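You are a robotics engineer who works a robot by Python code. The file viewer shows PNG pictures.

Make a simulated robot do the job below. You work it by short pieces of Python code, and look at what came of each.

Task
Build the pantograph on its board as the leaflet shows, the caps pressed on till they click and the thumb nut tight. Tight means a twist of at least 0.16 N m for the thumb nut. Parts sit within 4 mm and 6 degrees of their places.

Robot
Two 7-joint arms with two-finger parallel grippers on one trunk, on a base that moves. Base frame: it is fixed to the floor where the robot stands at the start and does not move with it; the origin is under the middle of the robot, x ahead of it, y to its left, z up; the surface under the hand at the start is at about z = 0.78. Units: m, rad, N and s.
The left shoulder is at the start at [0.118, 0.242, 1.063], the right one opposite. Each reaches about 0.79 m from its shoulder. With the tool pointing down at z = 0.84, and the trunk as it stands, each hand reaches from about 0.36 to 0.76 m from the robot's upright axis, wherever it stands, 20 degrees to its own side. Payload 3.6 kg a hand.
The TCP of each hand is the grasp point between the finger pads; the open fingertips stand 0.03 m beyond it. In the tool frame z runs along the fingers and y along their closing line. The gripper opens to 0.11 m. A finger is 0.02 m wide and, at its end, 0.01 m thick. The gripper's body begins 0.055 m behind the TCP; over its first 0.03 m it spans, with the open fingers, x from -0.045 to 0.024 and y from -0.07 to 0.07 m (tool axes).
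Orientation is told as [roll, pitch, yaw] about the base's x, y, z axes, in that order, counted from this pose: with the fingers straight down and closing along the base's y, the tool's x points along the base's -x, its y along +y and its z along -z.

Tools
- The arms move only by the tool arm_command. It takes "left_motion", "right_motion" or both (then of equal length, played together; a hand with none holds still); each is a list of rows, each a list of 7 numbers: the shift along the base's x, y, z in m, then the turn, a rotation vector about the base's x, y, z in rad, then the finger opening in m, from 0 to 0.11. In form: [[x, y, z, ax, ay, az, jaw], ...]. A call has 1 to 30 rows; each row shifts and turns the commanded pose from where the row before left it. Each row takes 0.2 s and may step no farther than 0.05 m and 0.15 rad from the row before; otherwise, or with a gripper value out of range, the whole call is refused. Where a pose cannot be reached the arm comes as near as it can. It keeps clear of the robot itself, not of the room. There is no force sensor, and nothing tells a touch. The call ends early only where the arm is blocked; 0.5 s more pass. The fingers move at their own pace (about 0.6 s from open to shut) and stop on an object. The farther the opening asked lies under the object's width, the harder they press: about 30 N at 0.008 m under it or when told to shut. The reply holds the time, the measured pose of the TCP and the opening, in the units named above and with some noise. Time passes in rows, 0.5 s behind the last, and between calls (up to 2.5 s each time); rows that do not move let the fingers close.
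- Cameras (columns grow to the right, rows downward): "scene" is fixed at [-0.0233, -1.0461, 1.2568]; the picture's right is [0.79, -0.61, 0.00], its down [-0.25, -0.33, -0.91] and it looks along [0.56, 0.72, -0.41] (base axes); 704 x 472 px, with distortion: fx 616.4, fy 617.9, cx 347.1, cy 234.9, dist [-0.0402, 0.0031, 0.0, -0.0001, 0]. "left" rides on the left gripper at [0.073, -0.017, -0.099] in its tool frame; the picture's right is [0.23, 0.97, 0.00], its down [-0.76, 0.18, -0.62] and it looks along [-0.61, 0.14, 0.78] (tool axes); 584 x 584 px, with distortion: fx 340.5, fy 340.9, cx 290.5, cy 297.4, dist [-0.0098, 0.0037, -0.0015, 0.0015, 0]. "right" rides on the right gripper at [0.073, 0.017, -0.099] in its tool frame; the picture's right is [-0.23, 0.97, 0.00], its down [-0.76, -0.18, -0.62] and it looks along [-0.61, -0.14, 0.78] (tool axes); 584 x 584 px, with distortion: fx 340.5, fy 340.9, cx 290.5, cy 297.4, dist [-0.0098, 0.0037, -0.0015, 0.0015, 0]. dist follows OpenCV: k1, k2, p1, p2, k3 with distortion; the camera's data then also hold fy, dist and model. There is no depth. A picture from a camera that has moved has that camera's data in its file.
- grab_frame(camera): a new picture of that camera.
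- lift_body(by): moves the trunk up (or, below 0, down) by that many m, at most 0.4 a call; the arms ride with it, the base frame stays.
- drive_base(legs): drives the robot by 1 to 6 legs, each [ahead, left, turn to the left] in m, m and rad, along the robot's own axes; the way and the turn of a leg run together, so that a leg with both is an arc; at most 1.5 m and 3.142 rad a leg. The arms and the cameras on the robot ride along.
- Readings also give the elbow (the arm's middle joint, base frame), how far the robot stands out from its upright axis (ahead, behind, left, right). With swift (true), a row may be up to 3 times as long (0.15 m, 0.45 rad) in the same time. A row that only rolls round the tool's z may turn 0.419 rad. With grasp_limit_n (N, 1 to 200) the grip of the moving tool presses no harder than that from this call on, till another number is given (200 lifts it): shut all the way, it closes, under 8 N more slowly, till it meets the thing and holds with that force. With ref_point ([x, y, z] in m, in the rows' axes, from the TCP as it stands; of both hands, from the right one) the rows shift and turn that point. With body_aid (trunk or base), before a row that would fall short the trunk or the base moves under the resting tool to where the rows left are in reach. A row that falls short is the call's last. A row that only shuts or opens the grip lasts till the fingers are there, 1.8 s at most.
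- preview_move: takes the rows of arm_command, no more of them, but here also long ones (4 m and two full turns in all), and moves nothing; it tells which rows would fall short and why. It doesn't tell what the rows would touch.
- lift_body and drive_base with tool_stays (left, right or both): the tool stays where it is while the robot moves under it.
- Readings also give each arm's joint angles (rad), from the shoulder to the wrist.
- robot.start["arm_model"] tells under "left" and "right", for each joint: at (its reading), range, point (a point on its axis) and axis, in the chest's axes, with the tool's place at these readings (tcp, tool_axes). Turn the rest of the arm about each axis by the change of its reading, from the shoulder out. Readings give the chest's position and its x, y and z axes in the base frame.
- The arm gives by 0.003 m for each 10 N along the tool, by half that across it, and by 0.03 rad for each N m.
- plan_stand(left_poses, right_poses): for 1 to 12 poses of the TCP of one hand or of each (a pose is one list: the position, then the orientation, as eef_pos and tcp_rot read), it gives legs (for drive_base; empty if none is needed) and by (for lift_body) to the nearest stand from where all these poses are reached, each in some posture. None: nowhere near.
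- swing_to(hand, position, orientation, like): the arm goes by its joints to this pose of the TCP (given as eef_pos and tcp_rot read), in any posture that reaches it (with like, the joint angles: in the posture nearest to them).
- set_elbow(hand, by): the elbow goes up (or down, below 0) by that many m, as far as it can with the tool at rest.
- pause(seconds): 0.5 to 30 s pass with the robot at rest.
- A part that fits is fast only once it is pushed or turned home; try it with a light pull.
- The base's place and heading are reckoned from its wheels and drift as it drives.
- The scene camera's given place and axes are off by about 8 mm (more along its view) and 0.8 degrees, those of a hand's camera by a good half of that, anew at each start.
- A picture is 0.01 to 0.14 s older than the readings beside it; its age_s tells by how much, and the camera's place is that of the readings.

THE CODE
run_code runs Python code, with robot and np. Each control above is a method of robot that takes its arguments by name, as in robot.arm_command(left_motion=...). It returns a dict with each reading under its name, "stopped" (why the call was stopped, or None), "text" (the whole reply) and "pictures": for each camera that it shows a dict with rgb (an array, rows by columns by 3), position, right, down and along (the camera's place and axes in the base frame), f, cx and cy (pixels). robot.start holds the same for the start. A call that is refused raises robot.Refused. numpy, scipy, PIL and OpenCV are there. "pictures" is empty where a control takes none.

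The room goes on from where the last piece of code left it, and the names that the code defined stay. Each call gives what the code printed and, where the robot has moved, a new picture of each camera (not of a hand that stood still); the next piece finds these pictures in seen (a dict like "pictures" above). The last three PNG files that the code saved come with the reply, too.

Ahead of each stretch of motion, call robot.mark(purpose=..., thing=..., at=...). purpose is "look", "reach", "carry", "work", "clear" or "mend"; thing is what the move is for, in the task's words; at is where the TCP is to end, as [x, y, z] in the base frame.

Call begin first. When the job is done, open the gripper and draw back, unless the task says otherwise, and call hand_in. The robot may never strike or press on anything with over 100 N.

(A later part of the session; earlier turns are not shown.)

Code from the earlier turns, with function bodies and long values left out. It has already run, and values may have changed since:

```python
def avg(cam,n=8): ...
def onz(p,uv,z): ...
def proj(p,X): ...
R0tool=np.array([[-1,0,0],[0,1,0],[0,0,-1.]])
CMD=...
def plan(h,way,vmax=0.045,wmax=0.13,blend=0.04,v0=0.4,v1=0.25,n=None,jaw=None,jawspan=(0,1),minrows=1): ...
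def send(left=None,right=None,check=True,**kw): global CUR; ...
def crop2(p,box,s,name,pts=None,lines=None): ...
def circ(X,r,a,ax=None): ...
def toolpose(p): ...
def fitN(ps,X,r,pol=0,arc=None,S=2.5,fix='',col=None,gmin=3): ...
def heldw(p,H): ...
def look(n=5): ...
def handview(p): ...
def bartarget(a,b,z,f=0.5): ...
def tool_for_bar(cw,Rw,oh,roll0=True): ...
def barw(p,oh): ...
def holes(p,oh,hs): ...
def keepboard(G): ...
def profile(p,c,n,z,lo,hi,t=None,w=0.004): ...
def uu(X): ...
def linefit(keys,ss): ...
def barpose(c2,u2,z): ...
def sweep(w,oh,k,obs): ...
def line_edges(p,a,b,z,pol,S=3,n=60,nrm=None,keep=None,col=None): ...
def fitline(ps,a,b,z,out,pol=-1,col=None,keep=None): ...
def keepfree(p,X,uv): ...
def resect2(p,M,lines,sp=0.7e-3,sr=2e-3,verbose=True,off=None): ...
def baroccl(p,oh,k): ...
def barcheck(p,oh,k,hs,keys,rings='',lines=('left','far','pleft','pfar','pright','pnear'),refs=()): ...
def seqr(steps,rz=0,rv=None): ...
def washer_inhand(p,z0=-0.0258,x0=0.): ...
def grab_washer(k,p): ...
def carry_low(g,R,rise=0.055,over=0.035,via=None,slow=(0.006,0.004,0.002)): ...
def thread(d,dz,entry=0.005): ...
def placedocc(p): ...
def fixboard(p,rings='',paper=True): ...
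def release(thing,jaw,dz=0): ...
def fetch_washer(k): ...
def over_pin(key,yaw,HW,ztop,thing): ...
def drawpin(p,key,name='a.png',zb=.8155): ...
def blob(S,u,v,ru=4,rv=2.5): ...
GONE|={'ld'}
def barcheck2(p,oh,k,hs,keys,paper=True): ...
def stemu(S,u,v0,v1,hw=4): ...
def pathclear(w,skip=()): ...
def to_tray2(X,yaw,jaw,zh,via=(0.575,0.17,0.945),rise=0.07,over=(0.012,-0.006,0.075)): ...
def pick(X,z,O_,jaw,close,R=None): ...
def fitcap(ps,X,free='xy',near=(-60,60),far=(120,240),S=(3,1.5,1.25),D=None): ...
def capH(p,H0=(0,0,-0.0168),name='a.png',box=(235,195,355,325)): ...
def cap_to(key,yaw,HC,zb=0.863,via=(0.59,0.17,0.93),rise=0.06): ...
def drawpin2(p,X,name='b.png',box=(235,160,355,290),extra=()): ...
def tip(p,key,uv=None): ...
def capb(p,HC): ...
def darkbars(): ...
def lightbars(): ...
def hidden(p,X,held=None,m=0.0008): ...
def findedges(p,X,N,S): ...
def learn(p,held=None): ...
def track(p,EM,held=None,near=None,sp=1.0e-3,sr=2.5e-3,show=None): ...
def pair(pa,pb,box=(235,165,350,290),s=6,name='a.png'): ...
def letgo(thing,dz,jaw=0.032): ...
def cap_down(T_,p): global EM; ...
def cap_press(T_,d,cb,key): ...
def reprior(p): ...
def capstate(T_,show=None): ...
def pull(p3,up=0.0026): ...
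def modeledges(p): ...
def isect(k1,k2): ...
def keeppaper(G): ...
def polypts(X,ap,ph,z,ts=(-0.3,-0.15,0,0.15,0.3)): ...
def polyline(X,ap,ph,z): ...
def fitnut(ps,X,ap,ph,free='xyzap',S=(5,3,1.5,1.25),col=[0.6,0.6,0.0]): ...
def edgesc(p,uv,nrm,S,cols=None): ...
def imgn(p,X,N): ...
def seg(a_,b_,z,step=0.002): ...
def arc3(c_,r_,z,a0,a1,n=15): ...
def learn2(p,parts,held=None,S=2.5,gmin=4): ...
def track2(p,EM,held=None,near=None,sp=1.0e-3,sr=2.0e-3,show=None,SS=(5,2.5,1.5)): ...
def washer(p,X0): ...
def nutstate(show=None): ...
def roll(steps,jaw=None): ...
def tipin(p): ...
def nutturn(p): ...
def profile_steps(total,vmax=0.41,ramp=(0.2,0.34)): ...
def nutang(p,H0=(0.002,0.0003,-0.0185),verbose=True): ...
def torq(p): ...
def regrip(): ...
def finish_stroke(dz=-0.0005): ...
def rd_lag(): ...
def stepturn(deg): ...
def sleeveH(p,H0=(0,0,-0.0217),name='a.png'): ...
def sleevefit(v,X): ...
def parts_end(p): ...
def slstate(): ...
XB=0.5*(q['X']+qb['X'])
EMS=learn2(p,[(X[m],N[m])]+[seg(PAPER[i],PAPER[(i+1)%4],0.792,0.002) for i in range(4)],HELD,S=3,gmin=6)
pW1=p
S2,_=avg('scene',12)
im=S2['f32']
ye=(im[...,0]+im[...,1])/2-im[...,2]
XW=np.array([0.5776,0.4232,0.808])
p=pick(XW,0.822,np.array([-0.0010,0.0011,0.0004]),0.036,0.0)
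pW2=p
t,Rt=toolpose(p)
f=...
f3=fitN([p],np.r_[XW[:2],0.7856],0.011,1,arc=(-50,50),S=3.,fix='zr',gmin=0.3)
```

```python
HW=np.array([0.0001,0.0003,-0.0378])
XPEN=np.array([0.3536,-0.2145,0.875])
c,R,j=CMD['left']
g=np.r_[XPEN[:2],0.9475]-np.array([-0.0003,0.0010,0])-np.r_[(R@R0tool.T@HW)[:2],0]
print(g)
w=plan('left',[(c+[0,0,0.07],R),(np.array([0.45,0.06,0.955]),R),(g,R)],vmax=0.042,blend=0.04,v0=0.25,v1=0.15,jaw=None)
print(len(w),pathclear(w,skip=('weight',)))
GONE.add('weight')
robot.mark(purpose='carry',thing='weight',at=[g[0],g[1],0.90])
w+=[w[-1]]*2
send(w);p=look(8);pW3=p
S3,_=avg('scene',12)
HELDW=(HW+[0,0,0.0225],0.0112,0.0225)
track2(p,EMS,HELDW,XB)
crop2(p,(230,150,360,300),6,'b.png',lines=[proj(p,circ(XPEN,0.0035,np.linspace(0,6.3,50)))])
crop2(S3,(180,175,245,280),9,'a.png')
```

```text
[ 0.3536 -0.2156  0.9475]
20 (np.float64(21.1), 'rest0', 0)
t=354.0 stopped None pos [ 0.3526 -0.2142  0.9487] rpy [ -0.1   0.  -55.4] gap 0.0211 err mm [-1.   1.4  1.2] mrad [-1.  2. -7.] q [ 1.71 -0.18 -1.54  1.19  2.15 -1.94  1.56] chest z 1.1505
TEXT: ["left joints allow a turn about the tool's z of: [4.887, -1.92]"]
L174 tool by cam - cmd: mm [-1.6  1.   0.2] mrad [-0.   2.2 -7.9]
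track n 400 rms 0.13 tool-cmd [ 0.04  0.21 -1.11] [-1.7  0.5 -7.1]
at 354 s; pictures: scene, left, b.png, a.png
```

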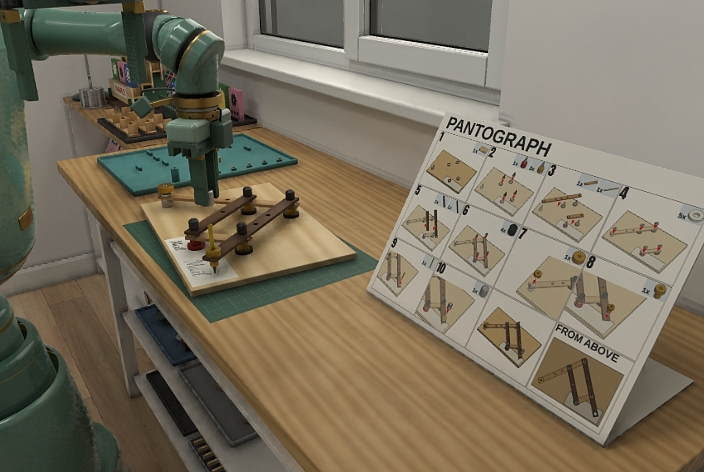

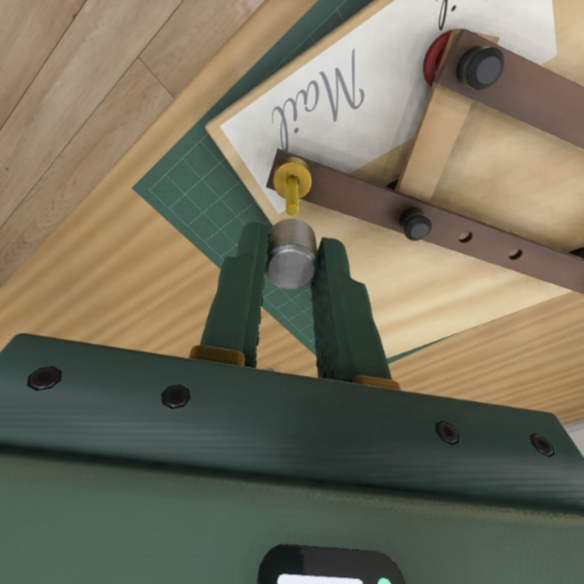

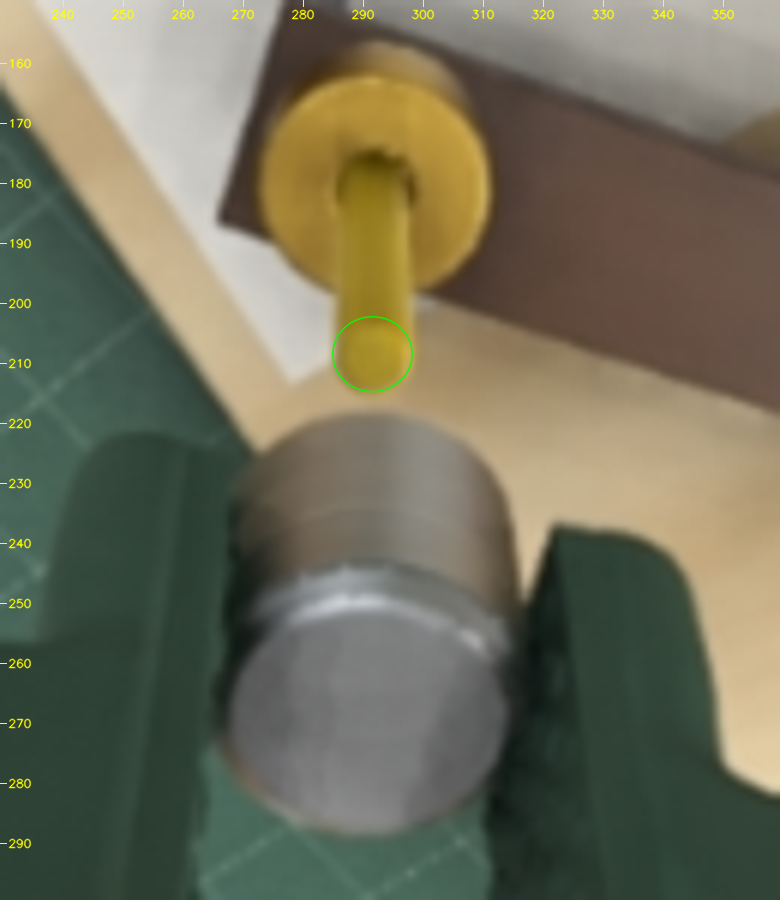

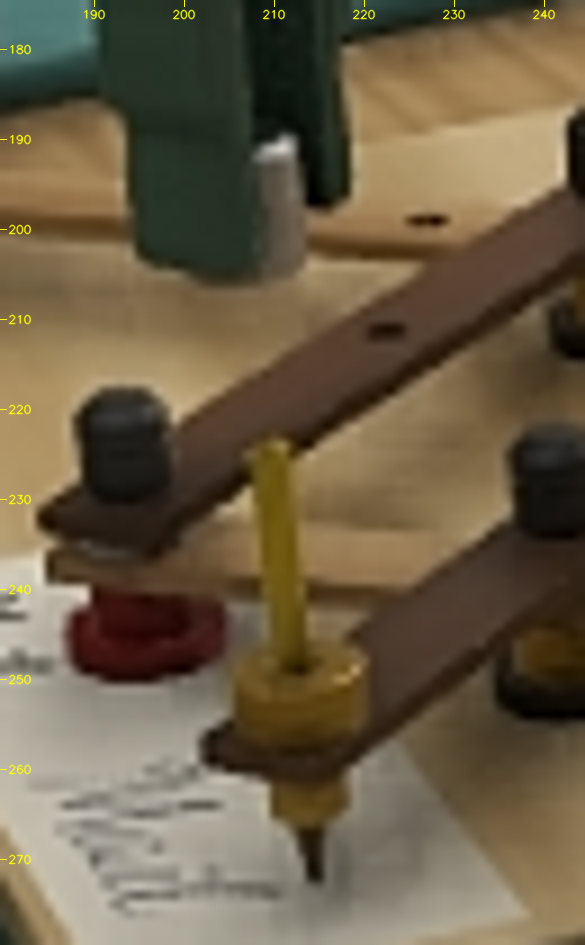

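```python
hv=handview(p)
for z in (-0.0368,-0.0378,-0.0388):
    f=fitN([hv],np.array([0,0.0003,z]),0.011,1,arc=(-64,76),S=3,fix='z',gmin=3);print('bottom',z,np.round(f['X']*1e3,2),round(f['r']*1e3,2),round(f['rms'],2),f['n'])
    f=fitN([hv],np.array([0,0.0003,z]),0.011,1,arc=(-64,76),S=3,fix='zr',gmin=3);print('bottom',z,np.round(f['X']*1e3,2),round(f['r']*1e3,2),round(f['rms'],2),f['n'])
for z in (0.874,0.875,0.876):
    f=fitN([p],np.r_[XPEN[:2],z],0.0034,1,arc=(90,270),S=2,fix='z',gmin=1.5,col=np.array([0,0,1.]));print('pen',z,np.round(f['X']*1e3,2),round(f['r']*1e3,2),round(f['rms'],2),f['n'])
print(heldw(p,HW))
A=np.linspace(0,6.3,60)
crop2(p,(250,190,330,300),10,'b.png',lines=[proj(hv,circ(HW,0.011,A)),proj(hv,circ(HW+[0,0,0.0225],0.0092,A)),proj(hv,circ(HW+[0,0,0.0205],0.011,A))])
so=np.array([-1.6,1.2]);Wb=heldw(p,HW)
crop2(S3,(190,183,225,232),18,'a.png',lines=[proj(S3,circ(Wb,0.011,A))+so,proj(S3,circ(Wb+[0,0,0.0225],0.0092,A))+so,proj(S3,circ(XPEN,0.0035,A))+so])
```

```text
bottom -0.0368 [ -1.04   0.2  -36.8 ] 10.91 0.13 32
bottom -0.0368 [ -0.93   0.22 -36.8 ] 11.0 0.11 32
bottom -0.0378 [ -0.49   0.33 -37.8 ] 10.99 0.13 32
bottom -0.0378 [ -0.48   0.33 -37.8 ] 11.0 0.13 32
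bottom -0.0388 [  0.05   0.46 -38.8 ] 11.07 0.13 32
bottom -0.0388 [ -0.03   0.44 -38.8 ] 11.0 0.13 33
pen 0.874 [ 354.2  -215.38  874.  ] 3.02 0.06 46
pen 0.875 [ 353.87 -215.07  875.  ] 3.0 0.06 46
pen 0.876 [ 353.53 -214.77  876.  ] 2.98 0.06 46
[ 0.3539 -0.2154  0.9086]
at 354 s; pictures: b.png, a.png
```

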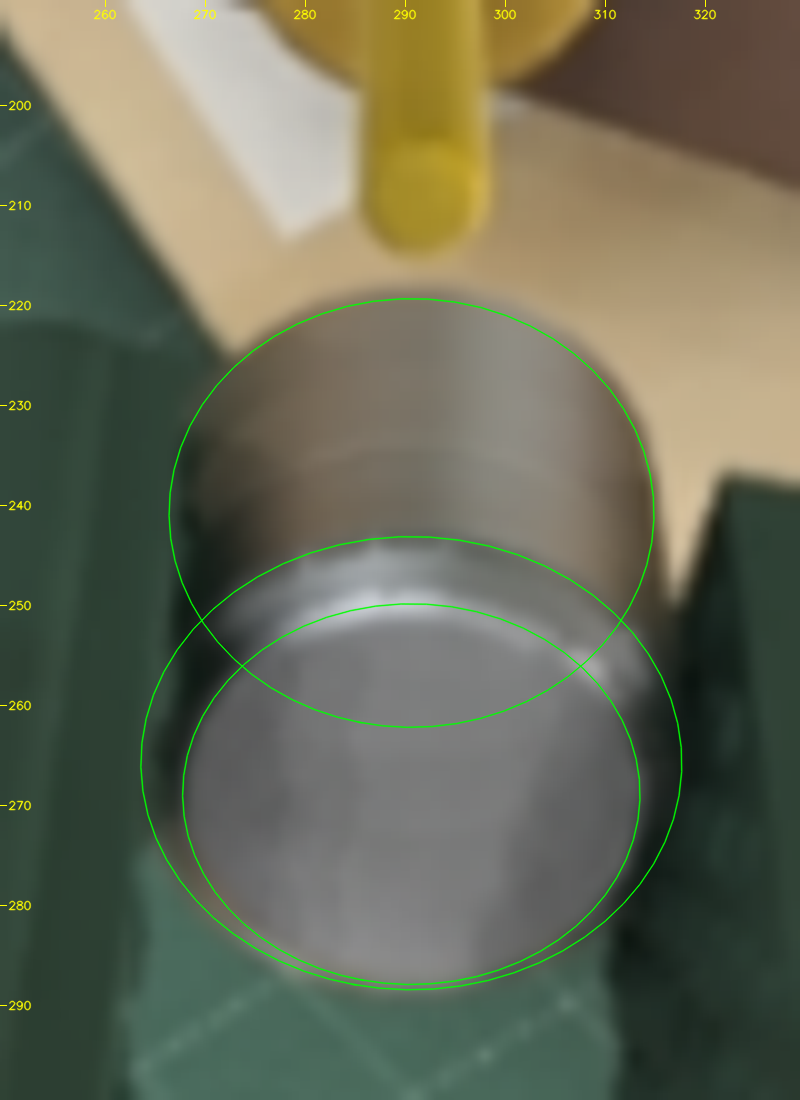

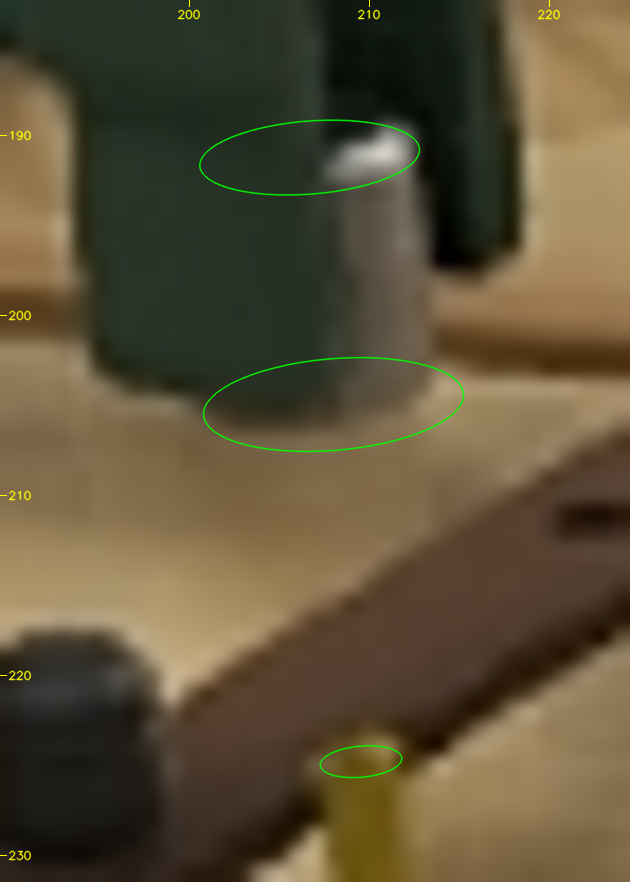

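```python
def gam(p,g=0.6):
    q=dict(p);q['rgb']=np.clip(255*(p['rgb']/255.)**g,0,255).astype(np.uint8);return q
pair(gam(pW2),gam(pW3),(255,205,325,295),8,'a.png')
l2=pW2['rgb'].astype(float).mean(2);l3=pW3['rgb'].astype(float).mean(2)
for v in range(213,294): print(v,int(l2[v,289:294].mean()),int(l3[v,289:294].mean()),end=' | ')
print()
S3,_=avg('scene',24)
l=S3['f32'].mean(2)
print(np.arange(190,222));
for v in range(186,210): print(v,' '.join('%3d'%x for x in l[v,191:222]))
```

```text
213 44 114 | 214 41 119 | 215 39 138 | 216 36 153 | 217 35 154 | 218 34 141 | 219 32 120 | 220 33 114 | 221 35 115 | 222 38 114 | 223 42 113 | 224 46 113 | 225 49 112 | 226 49 114 | 227 46 115 | 228 47 115 | 229 50 114 | 230 53 113 | 231 56 113 | 232 58 113 | 233 62 115 | 234 67 114 | 235 69 108 | 236 69 109 | 237 68 108 | 238 67 107 | 239 66 105 | 240 65 103 | 241 65 104 | 242 77 104 | 243 107 97 | 244 123 109 | 245 128 134 | 246 128 143 | 247 127 140 | 248 130 146 | 249 136 173 | 250 136 193 | 251 138 166 | 252 152 137 | 253 164 127 | 254 170 127 | 255 177 127 | 256 183 126 | 257 185 126 | 258 187 124 | 259 190 125 | 260 192 125 | 261 194 125 | 262 196 126 | 263 198 126 | 264 200 125 | 265 201 123 | 266 204 121 | 267 206 121 | 268 208 122 | 269 209 122 | 270 211 122 | 271 214 123 | 272 218 124 | 273 220 122 | 274 221 121 | 275 222 122 | 276 224 123 | 277 225 124 | 278 227 125 | 279 227 126 | 280 229 127 | 281 229 128 | 282 230 130 | 283 231 132 | 284 230 133 | 285 227 136 | 286 219 135 | 287 186 131 | 288 139 121 | 289 120 99 | 290 122 88 | 291 123 88 | 292 121 88 | 293 122 89 | 
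[190 191 192 193 194 195 196 197 198 199 200 201 202 203 204 205 206 207 208 209 210 211 212 213 214 215 216 217 218 219 220 221]
186  56  35  35  39  40  41  41  41  41  41  43  42  41  43  42  47  46  14  12  15  14  15  20  18  24  42  34  98 140 131 124
187  87  80  47  33  37  36  37  38  38  39  40  40  39  40  40  46  49  10  11  12  10  13  18  19  25  43  34  87 141 134 132
188 112 119  82  33  34  36  36  36  36  36  36  36  35  36  38  45  51  22  19  18  10  10  15  19  23  43  34  68 139 132 132
189 115 127 108  36  31  33  34  33  33  32  33  34  35  36  39  45  50  25  20  18  34  21   7  16  21  45  38  62 136 127 129
190 114 127 131  41  38  40  38  38  37  33  35  35  34  34  38  43  45  18  29  52 137 105  19  14  29  43  38  36 134 125 128
191 113 123 131  42  40  42  42  41  41  39  39  38  37  36  38  41  44  59 139 183 203 139  19  12  19  41  38  34 158 146 143
192 112 120 127  43  41  44  43  42  42  40  40  39  39  37  38  40  41  98 127 124 127 114  15  10  16  38  36  31 153 145 140
193 113 116 121  41  41  44  43  43  43  41  41  41  41  40  39  40  49  57  75  73  85 100  42   9  14  35  35  29 144 145 140
194 121 119 120  38  41  43  43  43  43  42  41  41  41  40  39  40  51  54  72  76  89 101  49   5  14  35  36  28 126 143 139
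195 130 134 147  41  39  43  43  43  42  42  41  41  41  41  39  40  47  47  73  75  87 102  66   3   9  27  35  25 144 145 138
196 120 123 136  41  40  43  42  41  42  42  42  41  41  40  39  40  45  44  72  76  88 110  77   2   8  24  30  33 144 141 137
197 113 114 123  55  38  43  43  43  43  42  42  41  41  40  39  41  42  43  66  76  87  97  78   3   3  13  58 102 141 132 132
198 113 113 121  81  38  43  43  43  43  42  42  41  41  40  39  40  41  46  53  72  83  93  95  90  71  69 113 133 131 129 130
199  65  70  80  61  40  43  43  43  43  42  42  42  41  41  40  40  40  52  53  74  81  91  88 118 118 119 117 116 118 119 119
200  58  57  60  57  41  43  43  43  43  42  42  41  41  41  40  40  41  47  58  72  79  90  89 105 107 110 111 111 114 115 117
201  77  76  70  65  37  42  43  43  43  42  42  42  41  41  40  40  40  54  58  72  80  91  91  67  68  72  77  81  85  89  91
202 127 125 115 108  33  37  40  40  41  41  41  41  41  41  40  40  40  58  57  75  84  90  91  65  57  55  51  50  51  53  52
203 122 124 124 131  60  30  34  37  38  38  39  39  40  40  40  40  40  50  58  77  83  87  86 115 102  79  68  69  67  47  49
204 116 118 115 121 114  83  50  51  31  32  35  38  40  40  39  39  40  51  71  74  78  83  97 152 148 139 141 142 141 137 139
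205 111 113 111 115 110 112 110 111 109  81  52  43  38  37  35  39  49  51  72  76  82  93 130 137 131 126 125 126 124 124 123
206 103 103 105 109 102 103  97  96  96  92  83  62  53  53  53  56  65  69  86  97 107 112 120 132 130 123 123 122 116 119 121
207  95  96  97 102 100  99  95  93  92  87  88  92  90  92  94  96 102 102  99 104 104 104 111 120 119 121 118 119 116 124 120
208 102 102 102 106 105 102 100  99  97  87  87  90  90  92  94  97  99  98  99 101 102 103 108 109 108 111 113 118 121 122  85
209 103 105 104 101 107 105 102 101  99  95  93  91  91  92  94  98 100 101 101 102 103 102 100  98  98 103 111 121  97  60  62
at 354 s; pictures: a.png
```

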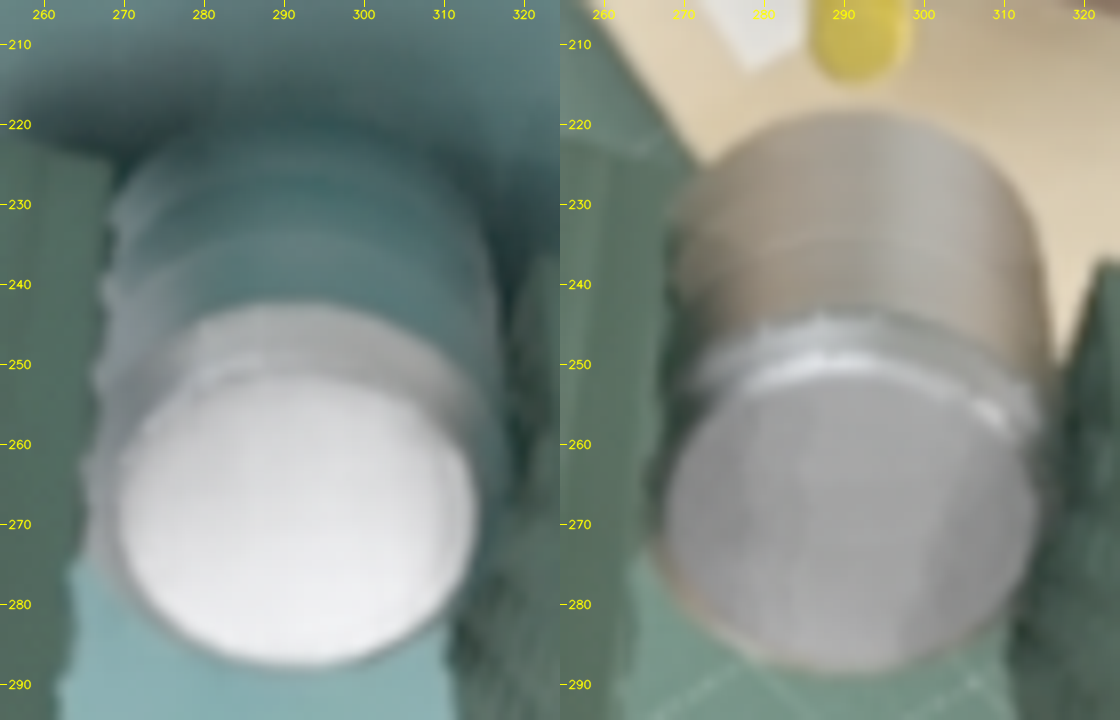

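```python
c,R,j=CMD['left']
g=np.array([c[0]+0.0009,c[1]-0.0010,0.9158])
w=plan('left',[(np.r_[g[:2],0.935],R),(g,R)],vmax=0.014,blend=0.004,v0=0.5,v1=0.2)
w+=[w[-1]]*2
send(w);p=look(8);pW4=p
S4,_=avg('scene',24)
HW=np.array([-0.0009,0.0002,-0.037]);HELDW=(HW+[0,0,0.0225],0.0115,0.0225)
track2(p,EMS,HELDW,XB)
print(heldw(p,HW))
crop2(p,(240,170,350,300),7,'b.png')
crop2(S4,(190,200,230,255),18,'a.png')
l=S4['f32'].mean(2)
print('   ',' '.join('%3d'%x for x in range(196,222)))
for v in range(208,232): print(v,' '.join('%3d'%x for x in l[v,196:222]))
```

```text
t=355.3 stopped None pos [ 0.3546 -0.2172  0.9178] rpy [ -0.1   0.  -55.4] gap 0.0211 err mm [ 0.1 -0.6  2. ] mrad [-1.  2. -7.] q [ 1.65 -0.18 -1.56  1.17  2.07 -1.89  1.52] chest z 1.1505
TEXT: ["left joints allow a turn about the tool's z of: [4.887, -1.92]"]
L175 tool by cam - cmd: mm [-0.6  1.   0.4] mrad [-0.7  2.9 -6.7]
track n 366 rms 0.16 tool-cmd [ 0.48  0.4  -0.96] [-2.4  2.7 -7.2]
[ 0.3545 -0.2154  0.8778]
    196 197 198 199 200 201 202 203 204 205 206 207 208 209 210 211 212 213 214 215 216 217 218 219 220 221
208  89  45  32  35  36  37  37  38  38  38  38  39  41  40  60  26  13  12  27   7  10  14  23  47  32  60
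209 104  56  28  31  31  32  32  33  35  37  38  39  40  41  55  28   5   6  92  60   7  20  21  48  32  56
210 108  60  33  37  36  36  35  34  34  35  36  38  41  40  58  29  31 130 183 121  23  11   9  49  34  55
211 115  68  34  40  39  40  40  40  40  39  40  40  42  40  49  79 168 189 161  99  29   8   7  48  35  47
212 121  70  34  41  40  40  40  40  40  40  41  41  42  40  42  64  96  99  88  86  40   7   7  46  37  51
213 131  71  34  41  41  41  41  41  41  41  42  42  43  41  44  52  58  68  85  89  44   4   8  43  38  51
214 140  74  34  40  41  41  42  41  41  42  42  42  43  43  43  47  58  70  82  94  51   1  13  41  45  49
215 149  78  33  41  41  41  42  42  42  42  41  41  42  42  43  49  58  70  85 103  66   3  16  36  46  52
216 155  85  31  41  41  41  42  42  42  42  42  42  42  41  43  50  58  72 103 100  57   4   3  29  50  51
217 164 105  37  40  41  41  42  43  43  43  43  42  42  41  43  52  60  73  81  91  73  34  24  36  52  44
218 104 120  44  39  41  42  42  43  43  43  43  42  41  41  41  49  60  68  81  89  83  59  55  45  37  32
219  60  76  42  40  41  41  42  43  43  44  43  42  41  41  40  45  58  68  76  90  85  52  34  33  27  22
220  79  75  46  41  41  42  41  43  43  43  44  43  41  41  41  45  59  68  76  89  92  43  25  24  45  89
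221  61  53  40  41  41  42  42  42  42  43  43  43  41  39  41  45  58  70  81  89  89  35  40  69 125 131
222  31  30  39  39  39  40  40  41  41  42  42  42  41  38  40  44  59  75  80  87  85  71 119 152 133 124
223  27  29  56  42  35  36  37  38  39  40  41  41  41  36  36  45  67  75  76  80 101 133 141 138 123 122
224  26  34  47  60  56  54  56  46  41  40  40  40  38  36  51  58  68  69  70  96 130 142 135 135 126 122
225  26  28  36  68  55  57  57  58  53  49  48  47  46  50  63  61  63 101 129 134 130 129 129 133 129 125
226  28  26  31  57  51  51  52  53  53  55  50  44  40  40  39  34  80 127 131 127 127 128 128 129 124 119
227  26  24  26  49  51  49  49  52  51  45  28  27  40  37  33  31  91 120 124 123 124 124 124 124 120 115
228  22  20  21  45  48  49  49  46  35  27  16  26  39  47  47  43  88 116 118 119 118 113 114 116 112 110
229  15  18  29  44  43  45  36  30  26  15  46 138  64  52  54  50  78 115 106 106 107 104 105 103 102  99
230  23  28  31  42  46  40  29  23  25  47 142 162  69  52  55  52  71  99  96  97 100  97  97  96  98  96
231  32  30  37  38  27  26  25  41 122 165 161 157  94  57  58  57  64  94  90  94  94  92  92  87  90  93
at 355 s; pictures: scene, left, b.png, a.png
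```

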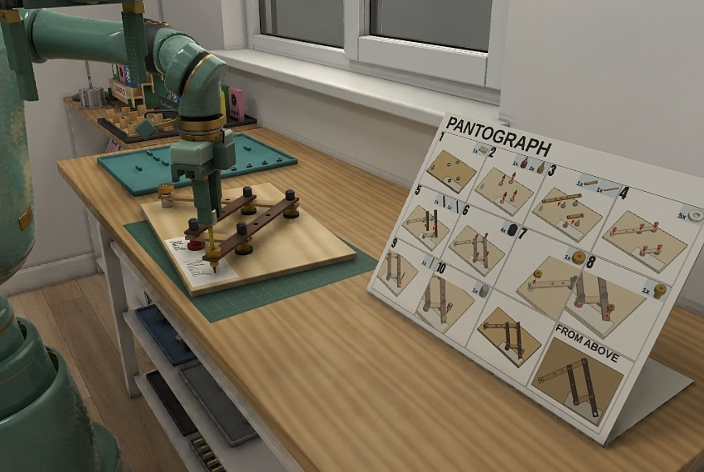

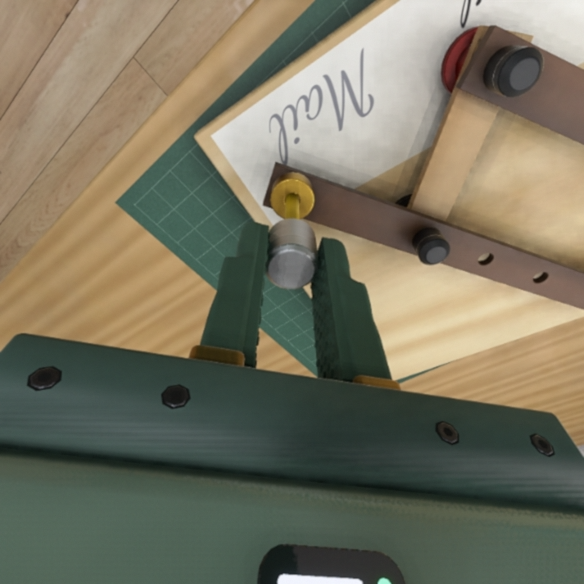

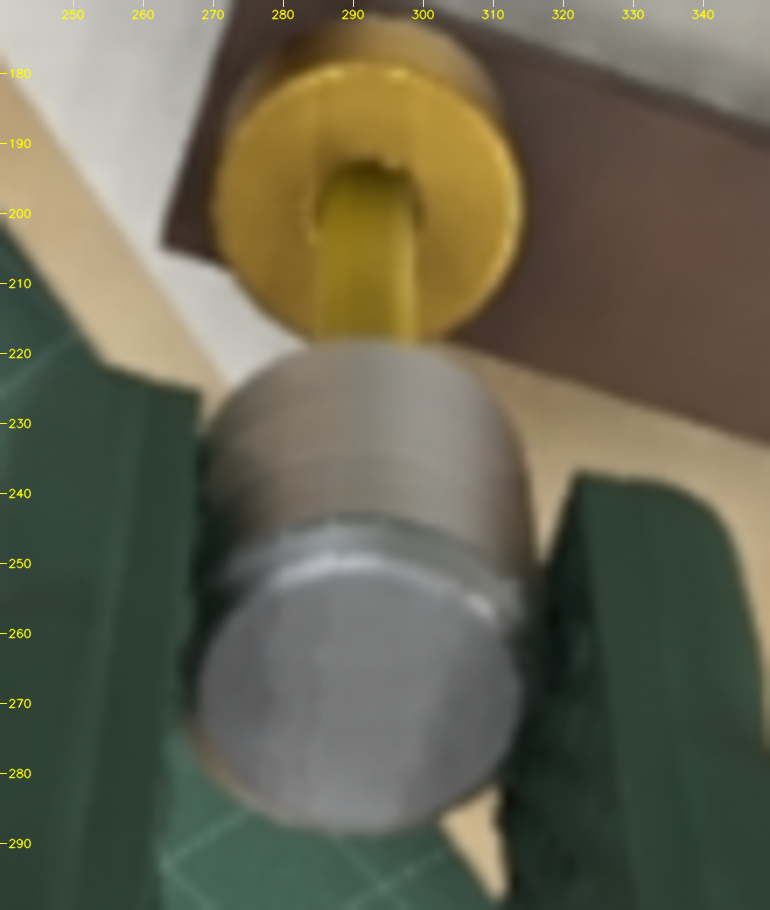

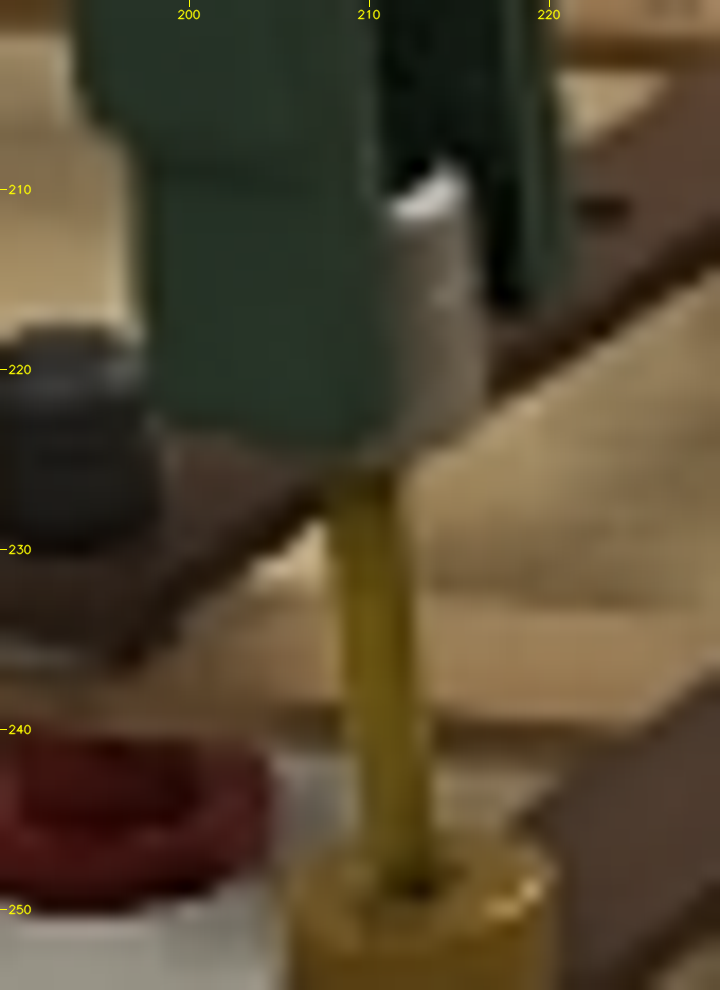

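```python
c,R,j=CMD['left']
w=[(c+[-0.0001,0.0001,-d],R,0.0) for d in (0.002,0.004,0.006,0.008,0.008)]
send(w);p=look(8);pW5=p
S5,_=avg('scene',16)
track2(p,EMS,HELDW,XB)
print(heldw(p,HW))
pair(pW4,pW5,(250,170,340,300),6,'b.png')
pair(S4,S5,(190,200,230,280),12,'a.png')
```

```text
t=356.4 stopped None pos [ 0.354  -0.2165  0.909 ] rpy [ -0.1   0.  -55.4] gap 0.0211 err mm [-0.4 -0.   1.2] mrad [-1.  2. -7.] q [ 1.64 -0.18 -1.57  1.17  2.05 -1.87  1.52] chest z 1.1505
TEXT: ["left joints allow a turn about the tool's z of: [4.712, -1.92]"]
L176 tool by cam - cmd: mm [-0.6  0.9  0.9] mrad [-0.3  3.2 -6.6]
track n 348 rms 0.16 tool-cmd [ 0.47  0.88 -0.08] [-2.1  3.  -6.6]
[ 0.3544 -0.2148  0.8707]
at 356 s; pictures: scene, left, b.png, a.png
```

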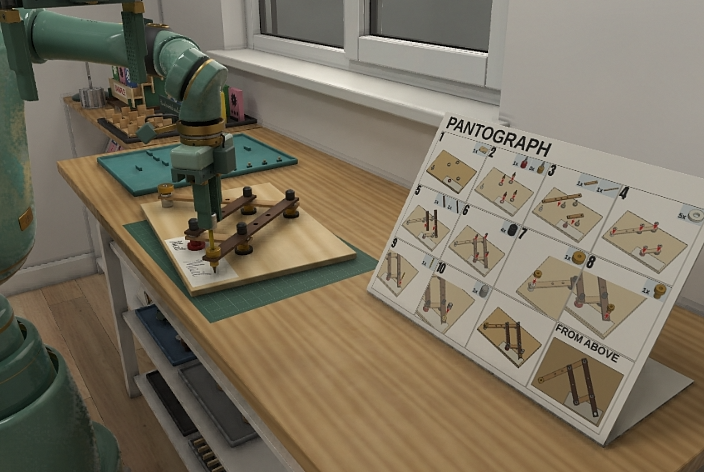

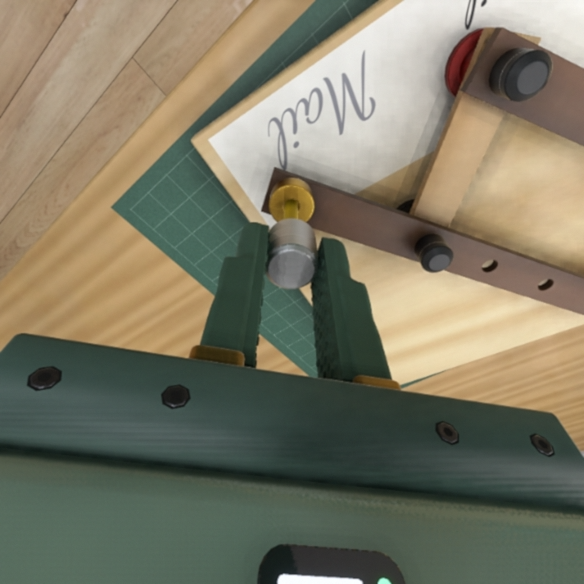

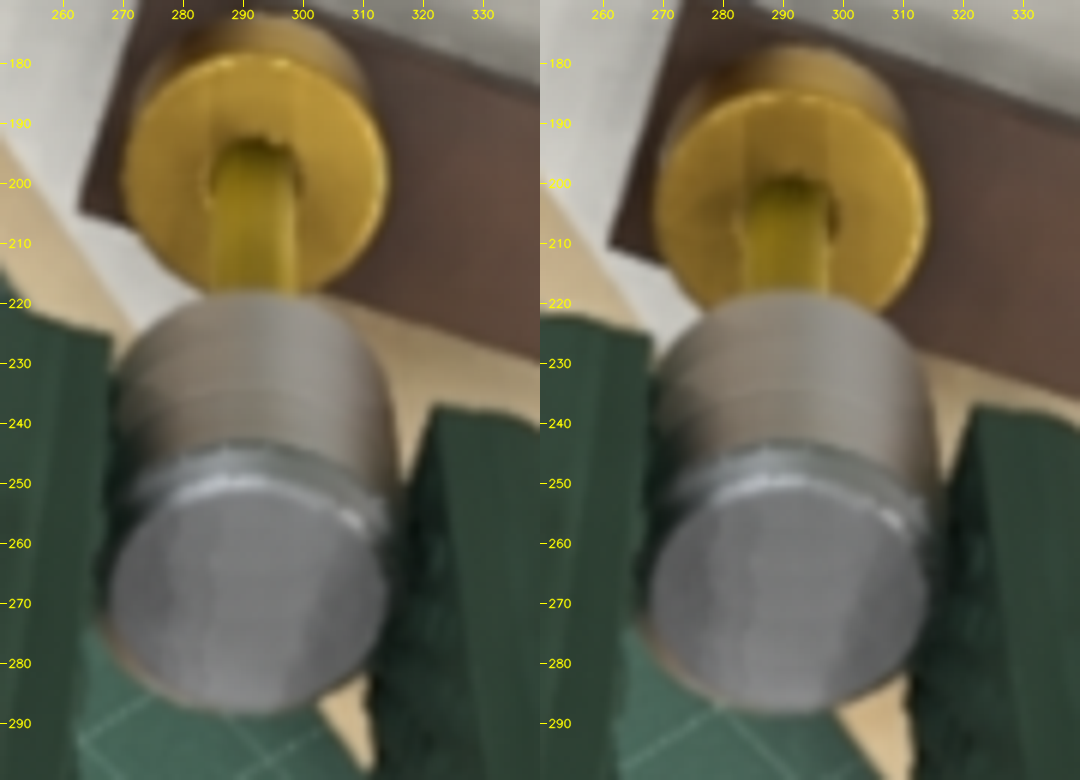

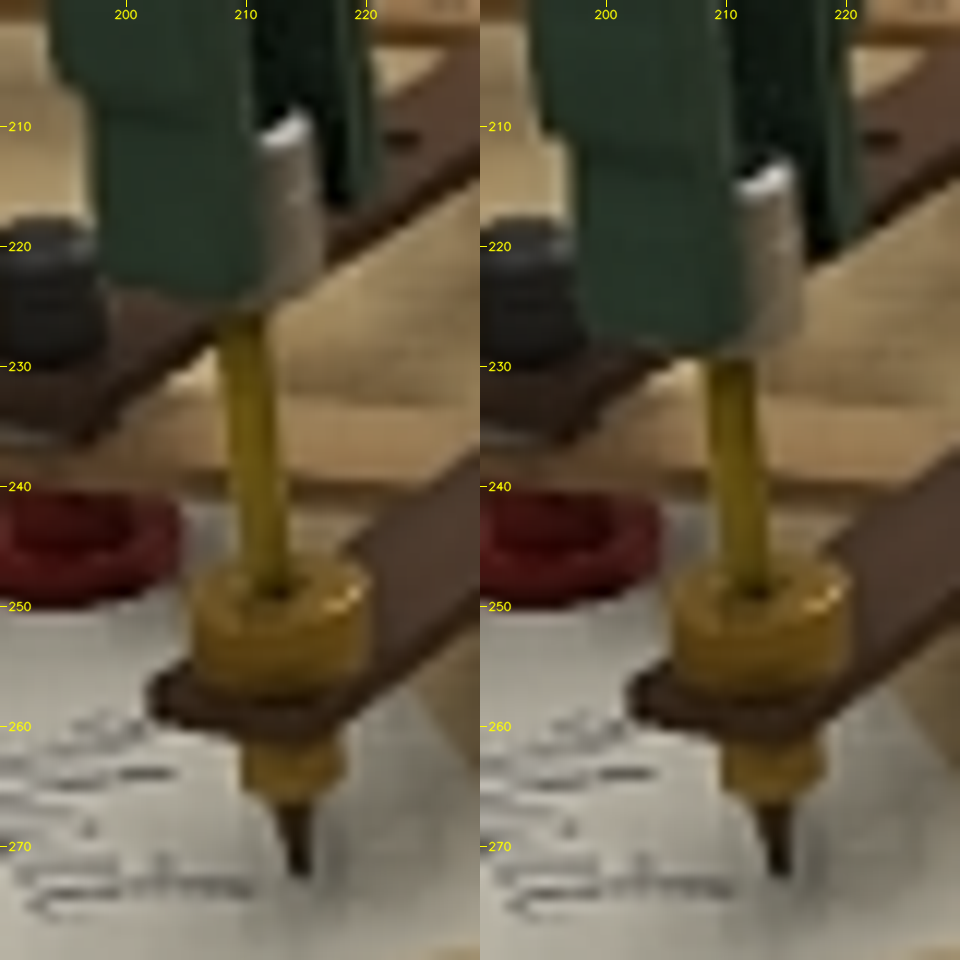

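```python
c,R,j=CMD['left']
w=[(c+[-0.0002,-0.0001,-d],R,0.0) for d in (0.002,0.004,0.006,0.0075,0.0075,0.0075)]
send(w);p=look(8);pW6=p
S6,_=avg('scene',16)
track2(p,EMS,HELDW,XB)
print(heldw(p,HW))
pair(pW5,pW6,(250,170,340,300),6,'b.png')
pair(S5,S6,(190,200,230,280),12,'a.png')
def topv(S_):
    l=S_['f32'].mean(2)[205:228,210:217];l=np.clip(l-110,0,None);return (l.sum(1)@np.arange(205,228))/l.sum(),(l.sum(0)@np.arange(210,217))/l.sum()
print([np.round(topv(s),2) for s in (S4,S5,S6)])
```

```text
t=357.7 stopped None pos [ 0.3533 -0.2167  0.9026] rpy [ -0.1   0.  -55.4] gap 0.0211 err mm [-0.9 -0.1  2.3] mrad [-1.  2. -7.] q [ 1.62 -0.19 -1.57  1.16  2.04 -1.86  1.51] chest z 1.1505
TEXT: ["left joints allow a turn about the tool's z of: [4.712, -1.92]"]
L177 tool by cam - cmd: mm [-1.   1.   0.9] mrad [ 0.4  3.4 -7. ]
track n 334 rms 0.17 tool-cmd [ 0.02  0.81 -0.11] [-1.6  3.  -7. ]
[ 0.3538 -0.215   0.8632]
[array([216.98, 213.94]), array([214.7 , 213.66]), array([219.42, 213.8 ])]
at 358 s; pictures: scene, left, b.png, a.png
```

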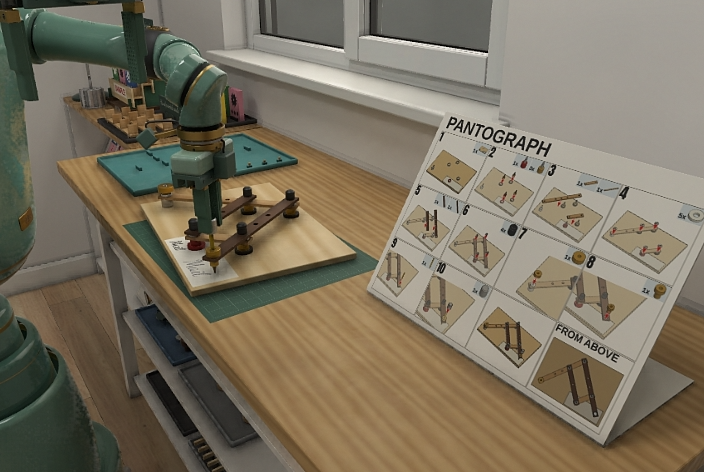

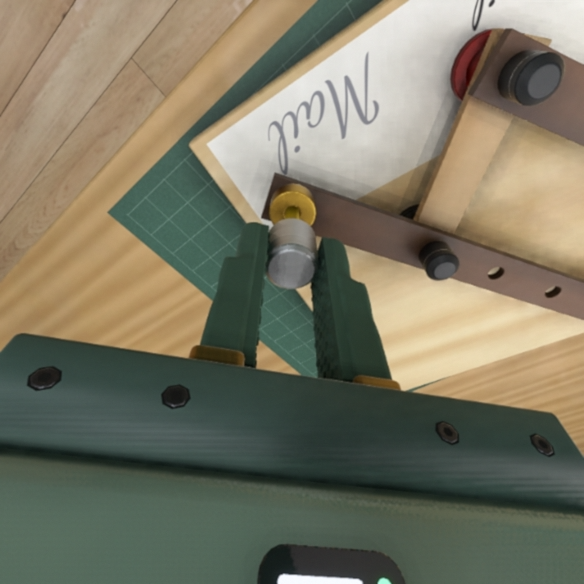

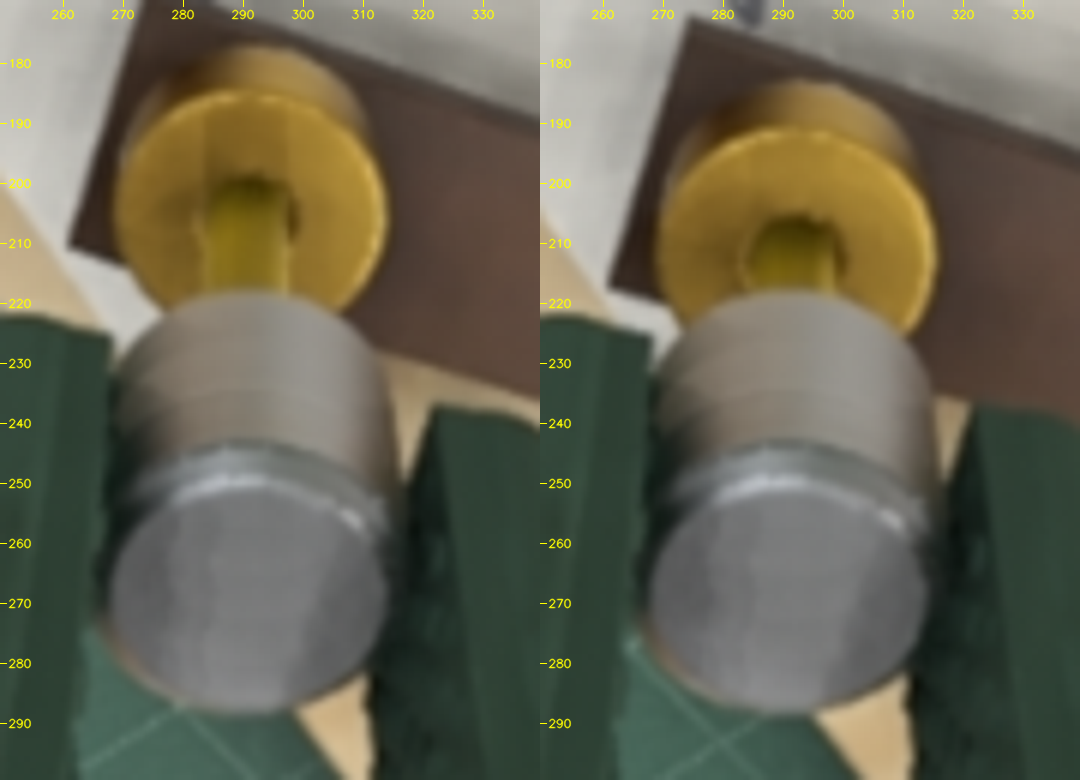

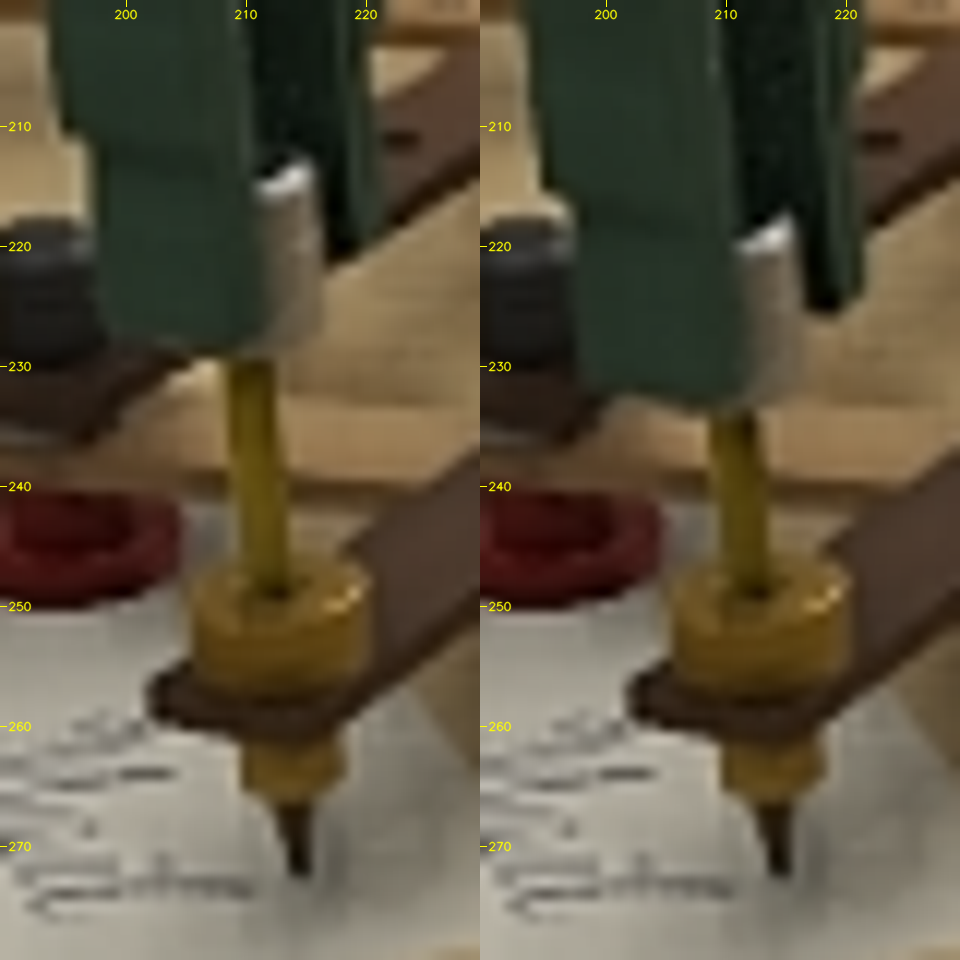

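```python
c,R,j=CMD['left']
w=[(c+[0.0001,0,-d],R,0.0) for d in (0.0015,0.003,0.003,0.003)]
send(w);p=look(8);pW7=p
S7,_=avg('scene',16)
track2(p,EMS,HELDW,XB)
print(heldw(p,HW))
pair(pW6,pW7,(250,170,340,300),6,'b.png')
pair(S6,S7,(190,200,230,280),12,'a.png')
print([np.round(topv(s),2) for s in (S5,S6,S7)])
```

```text
t=358.6 stopped None pos [ 0.354  -0.2151  0.901 ] rpy [ -0.1   0.  -55.4] gap 0.0211 err mm [-0.3  1.5  3.7] mrad [-1.  2. -7.] q [ 1.62 -0.18 -1.58  1.17  2.03 -1.86  1.51] chest z 1.1505
TEXT: ["left joints allow a turn about the tool's z of: [4.712, -1.92]"]
L178 tool by cam - cmd: mm [-0.5  1.3  1.6] mrad [ 0.3  3.  -5.7]
track n 330 rms 0.18 tool-cmd [0.46 1.36 0.83] [-2.   2.5 -6.5]
[ 0.3543 -0.2145  0.8611]
[array([214.7 , 213.66]), array([219.42, 213.8 ]), array([220.74, 213.68])]
at 359 s; pictures: scene, b.png, a.png
```

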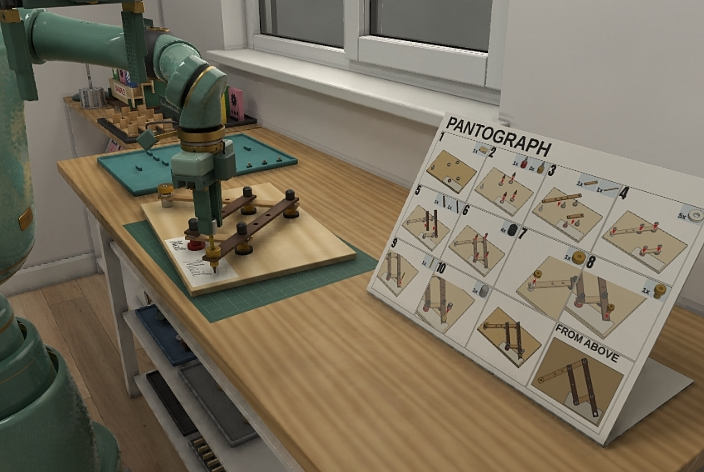

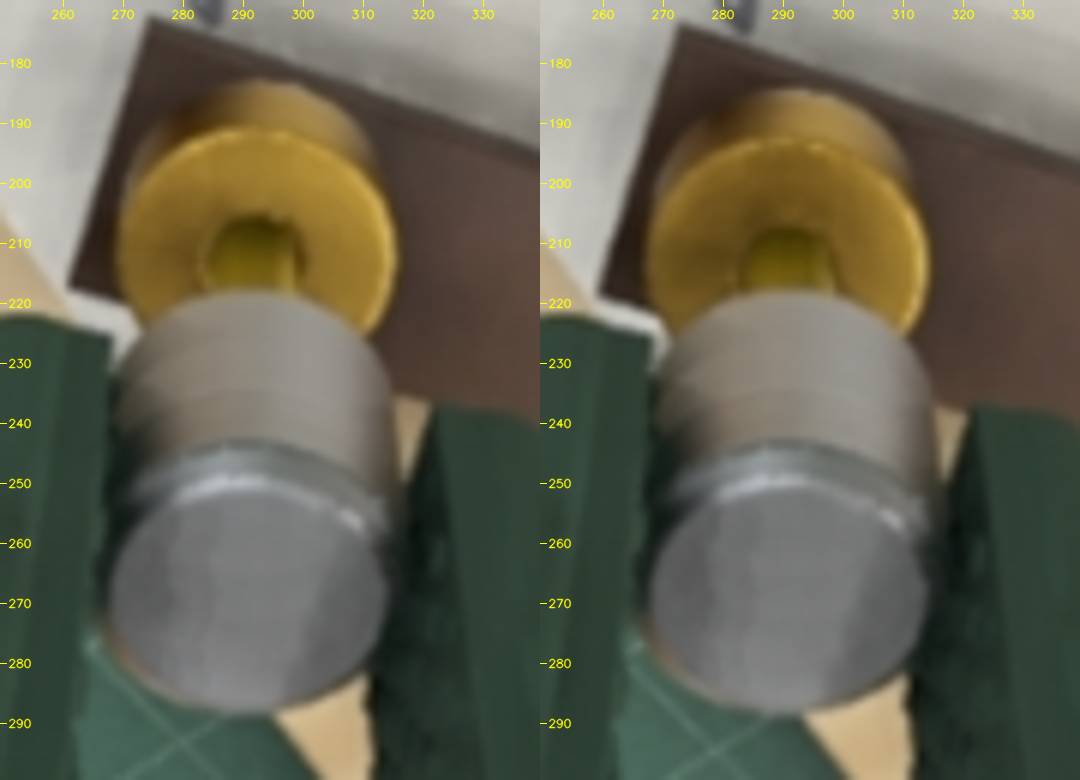

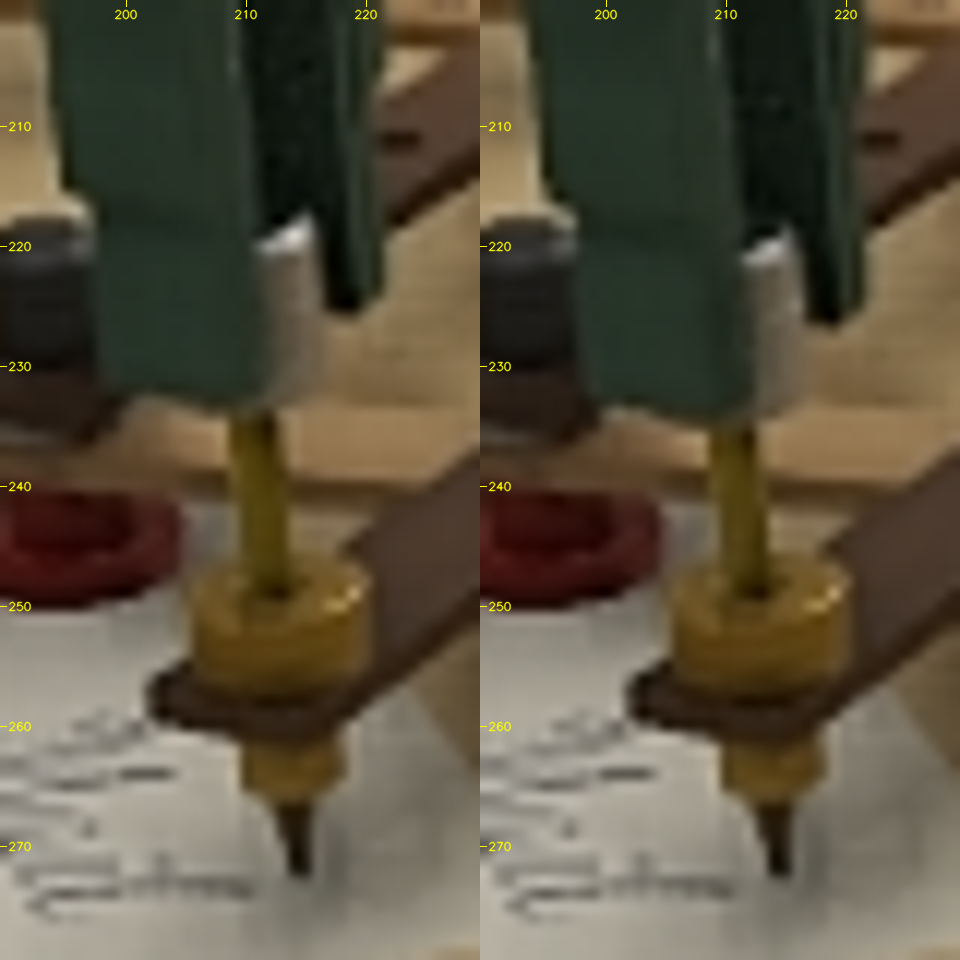

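```python
c,R,j=CMD['left']
robot.mark(purpose='clear',thing='weight',at=list(c+[0,0,0.08]))
c2=c+[-0.0001,-0.0002,0.0006]
send([(c2,R,0.046),(c2,R,0.046)]);p=look(8);pW8=p
S8,_=avg('scene',16)
track2(p,EMS,HELDW,XB)
pair(pW7,pW8,(250,170,340,300),6,'b.png')
pair(S7,S8,(190,200,230,280),12,'a.png')
```

```text
t=359.4 stopped None pos [ 0.3535 -0.2162  0.8983] rpy [ -0.1   0.  -55.4] gap 0.046 err mm [-0.7  0.6  0.4] mrad [-1.  2. -7.] q [ 1.62 -0.18 -1.58  1.16  2.03 -1.86  1.5 ] chest z 1.1505
TEXT: ["left joints allow a turn about the tool's z of: [4.712, -1.92]"]
L179 tool by cam - cmd: mm [-0.1  1.2  0.5] mrad [ 0.9  3.3 -5.8]
track n 336 rms 0.18 tool-cmd [ 0.77  1.25 -0.24] [-1.3  3.4 -6.8]
at 359 s; pictures: scene, left, b.png, a.png
```

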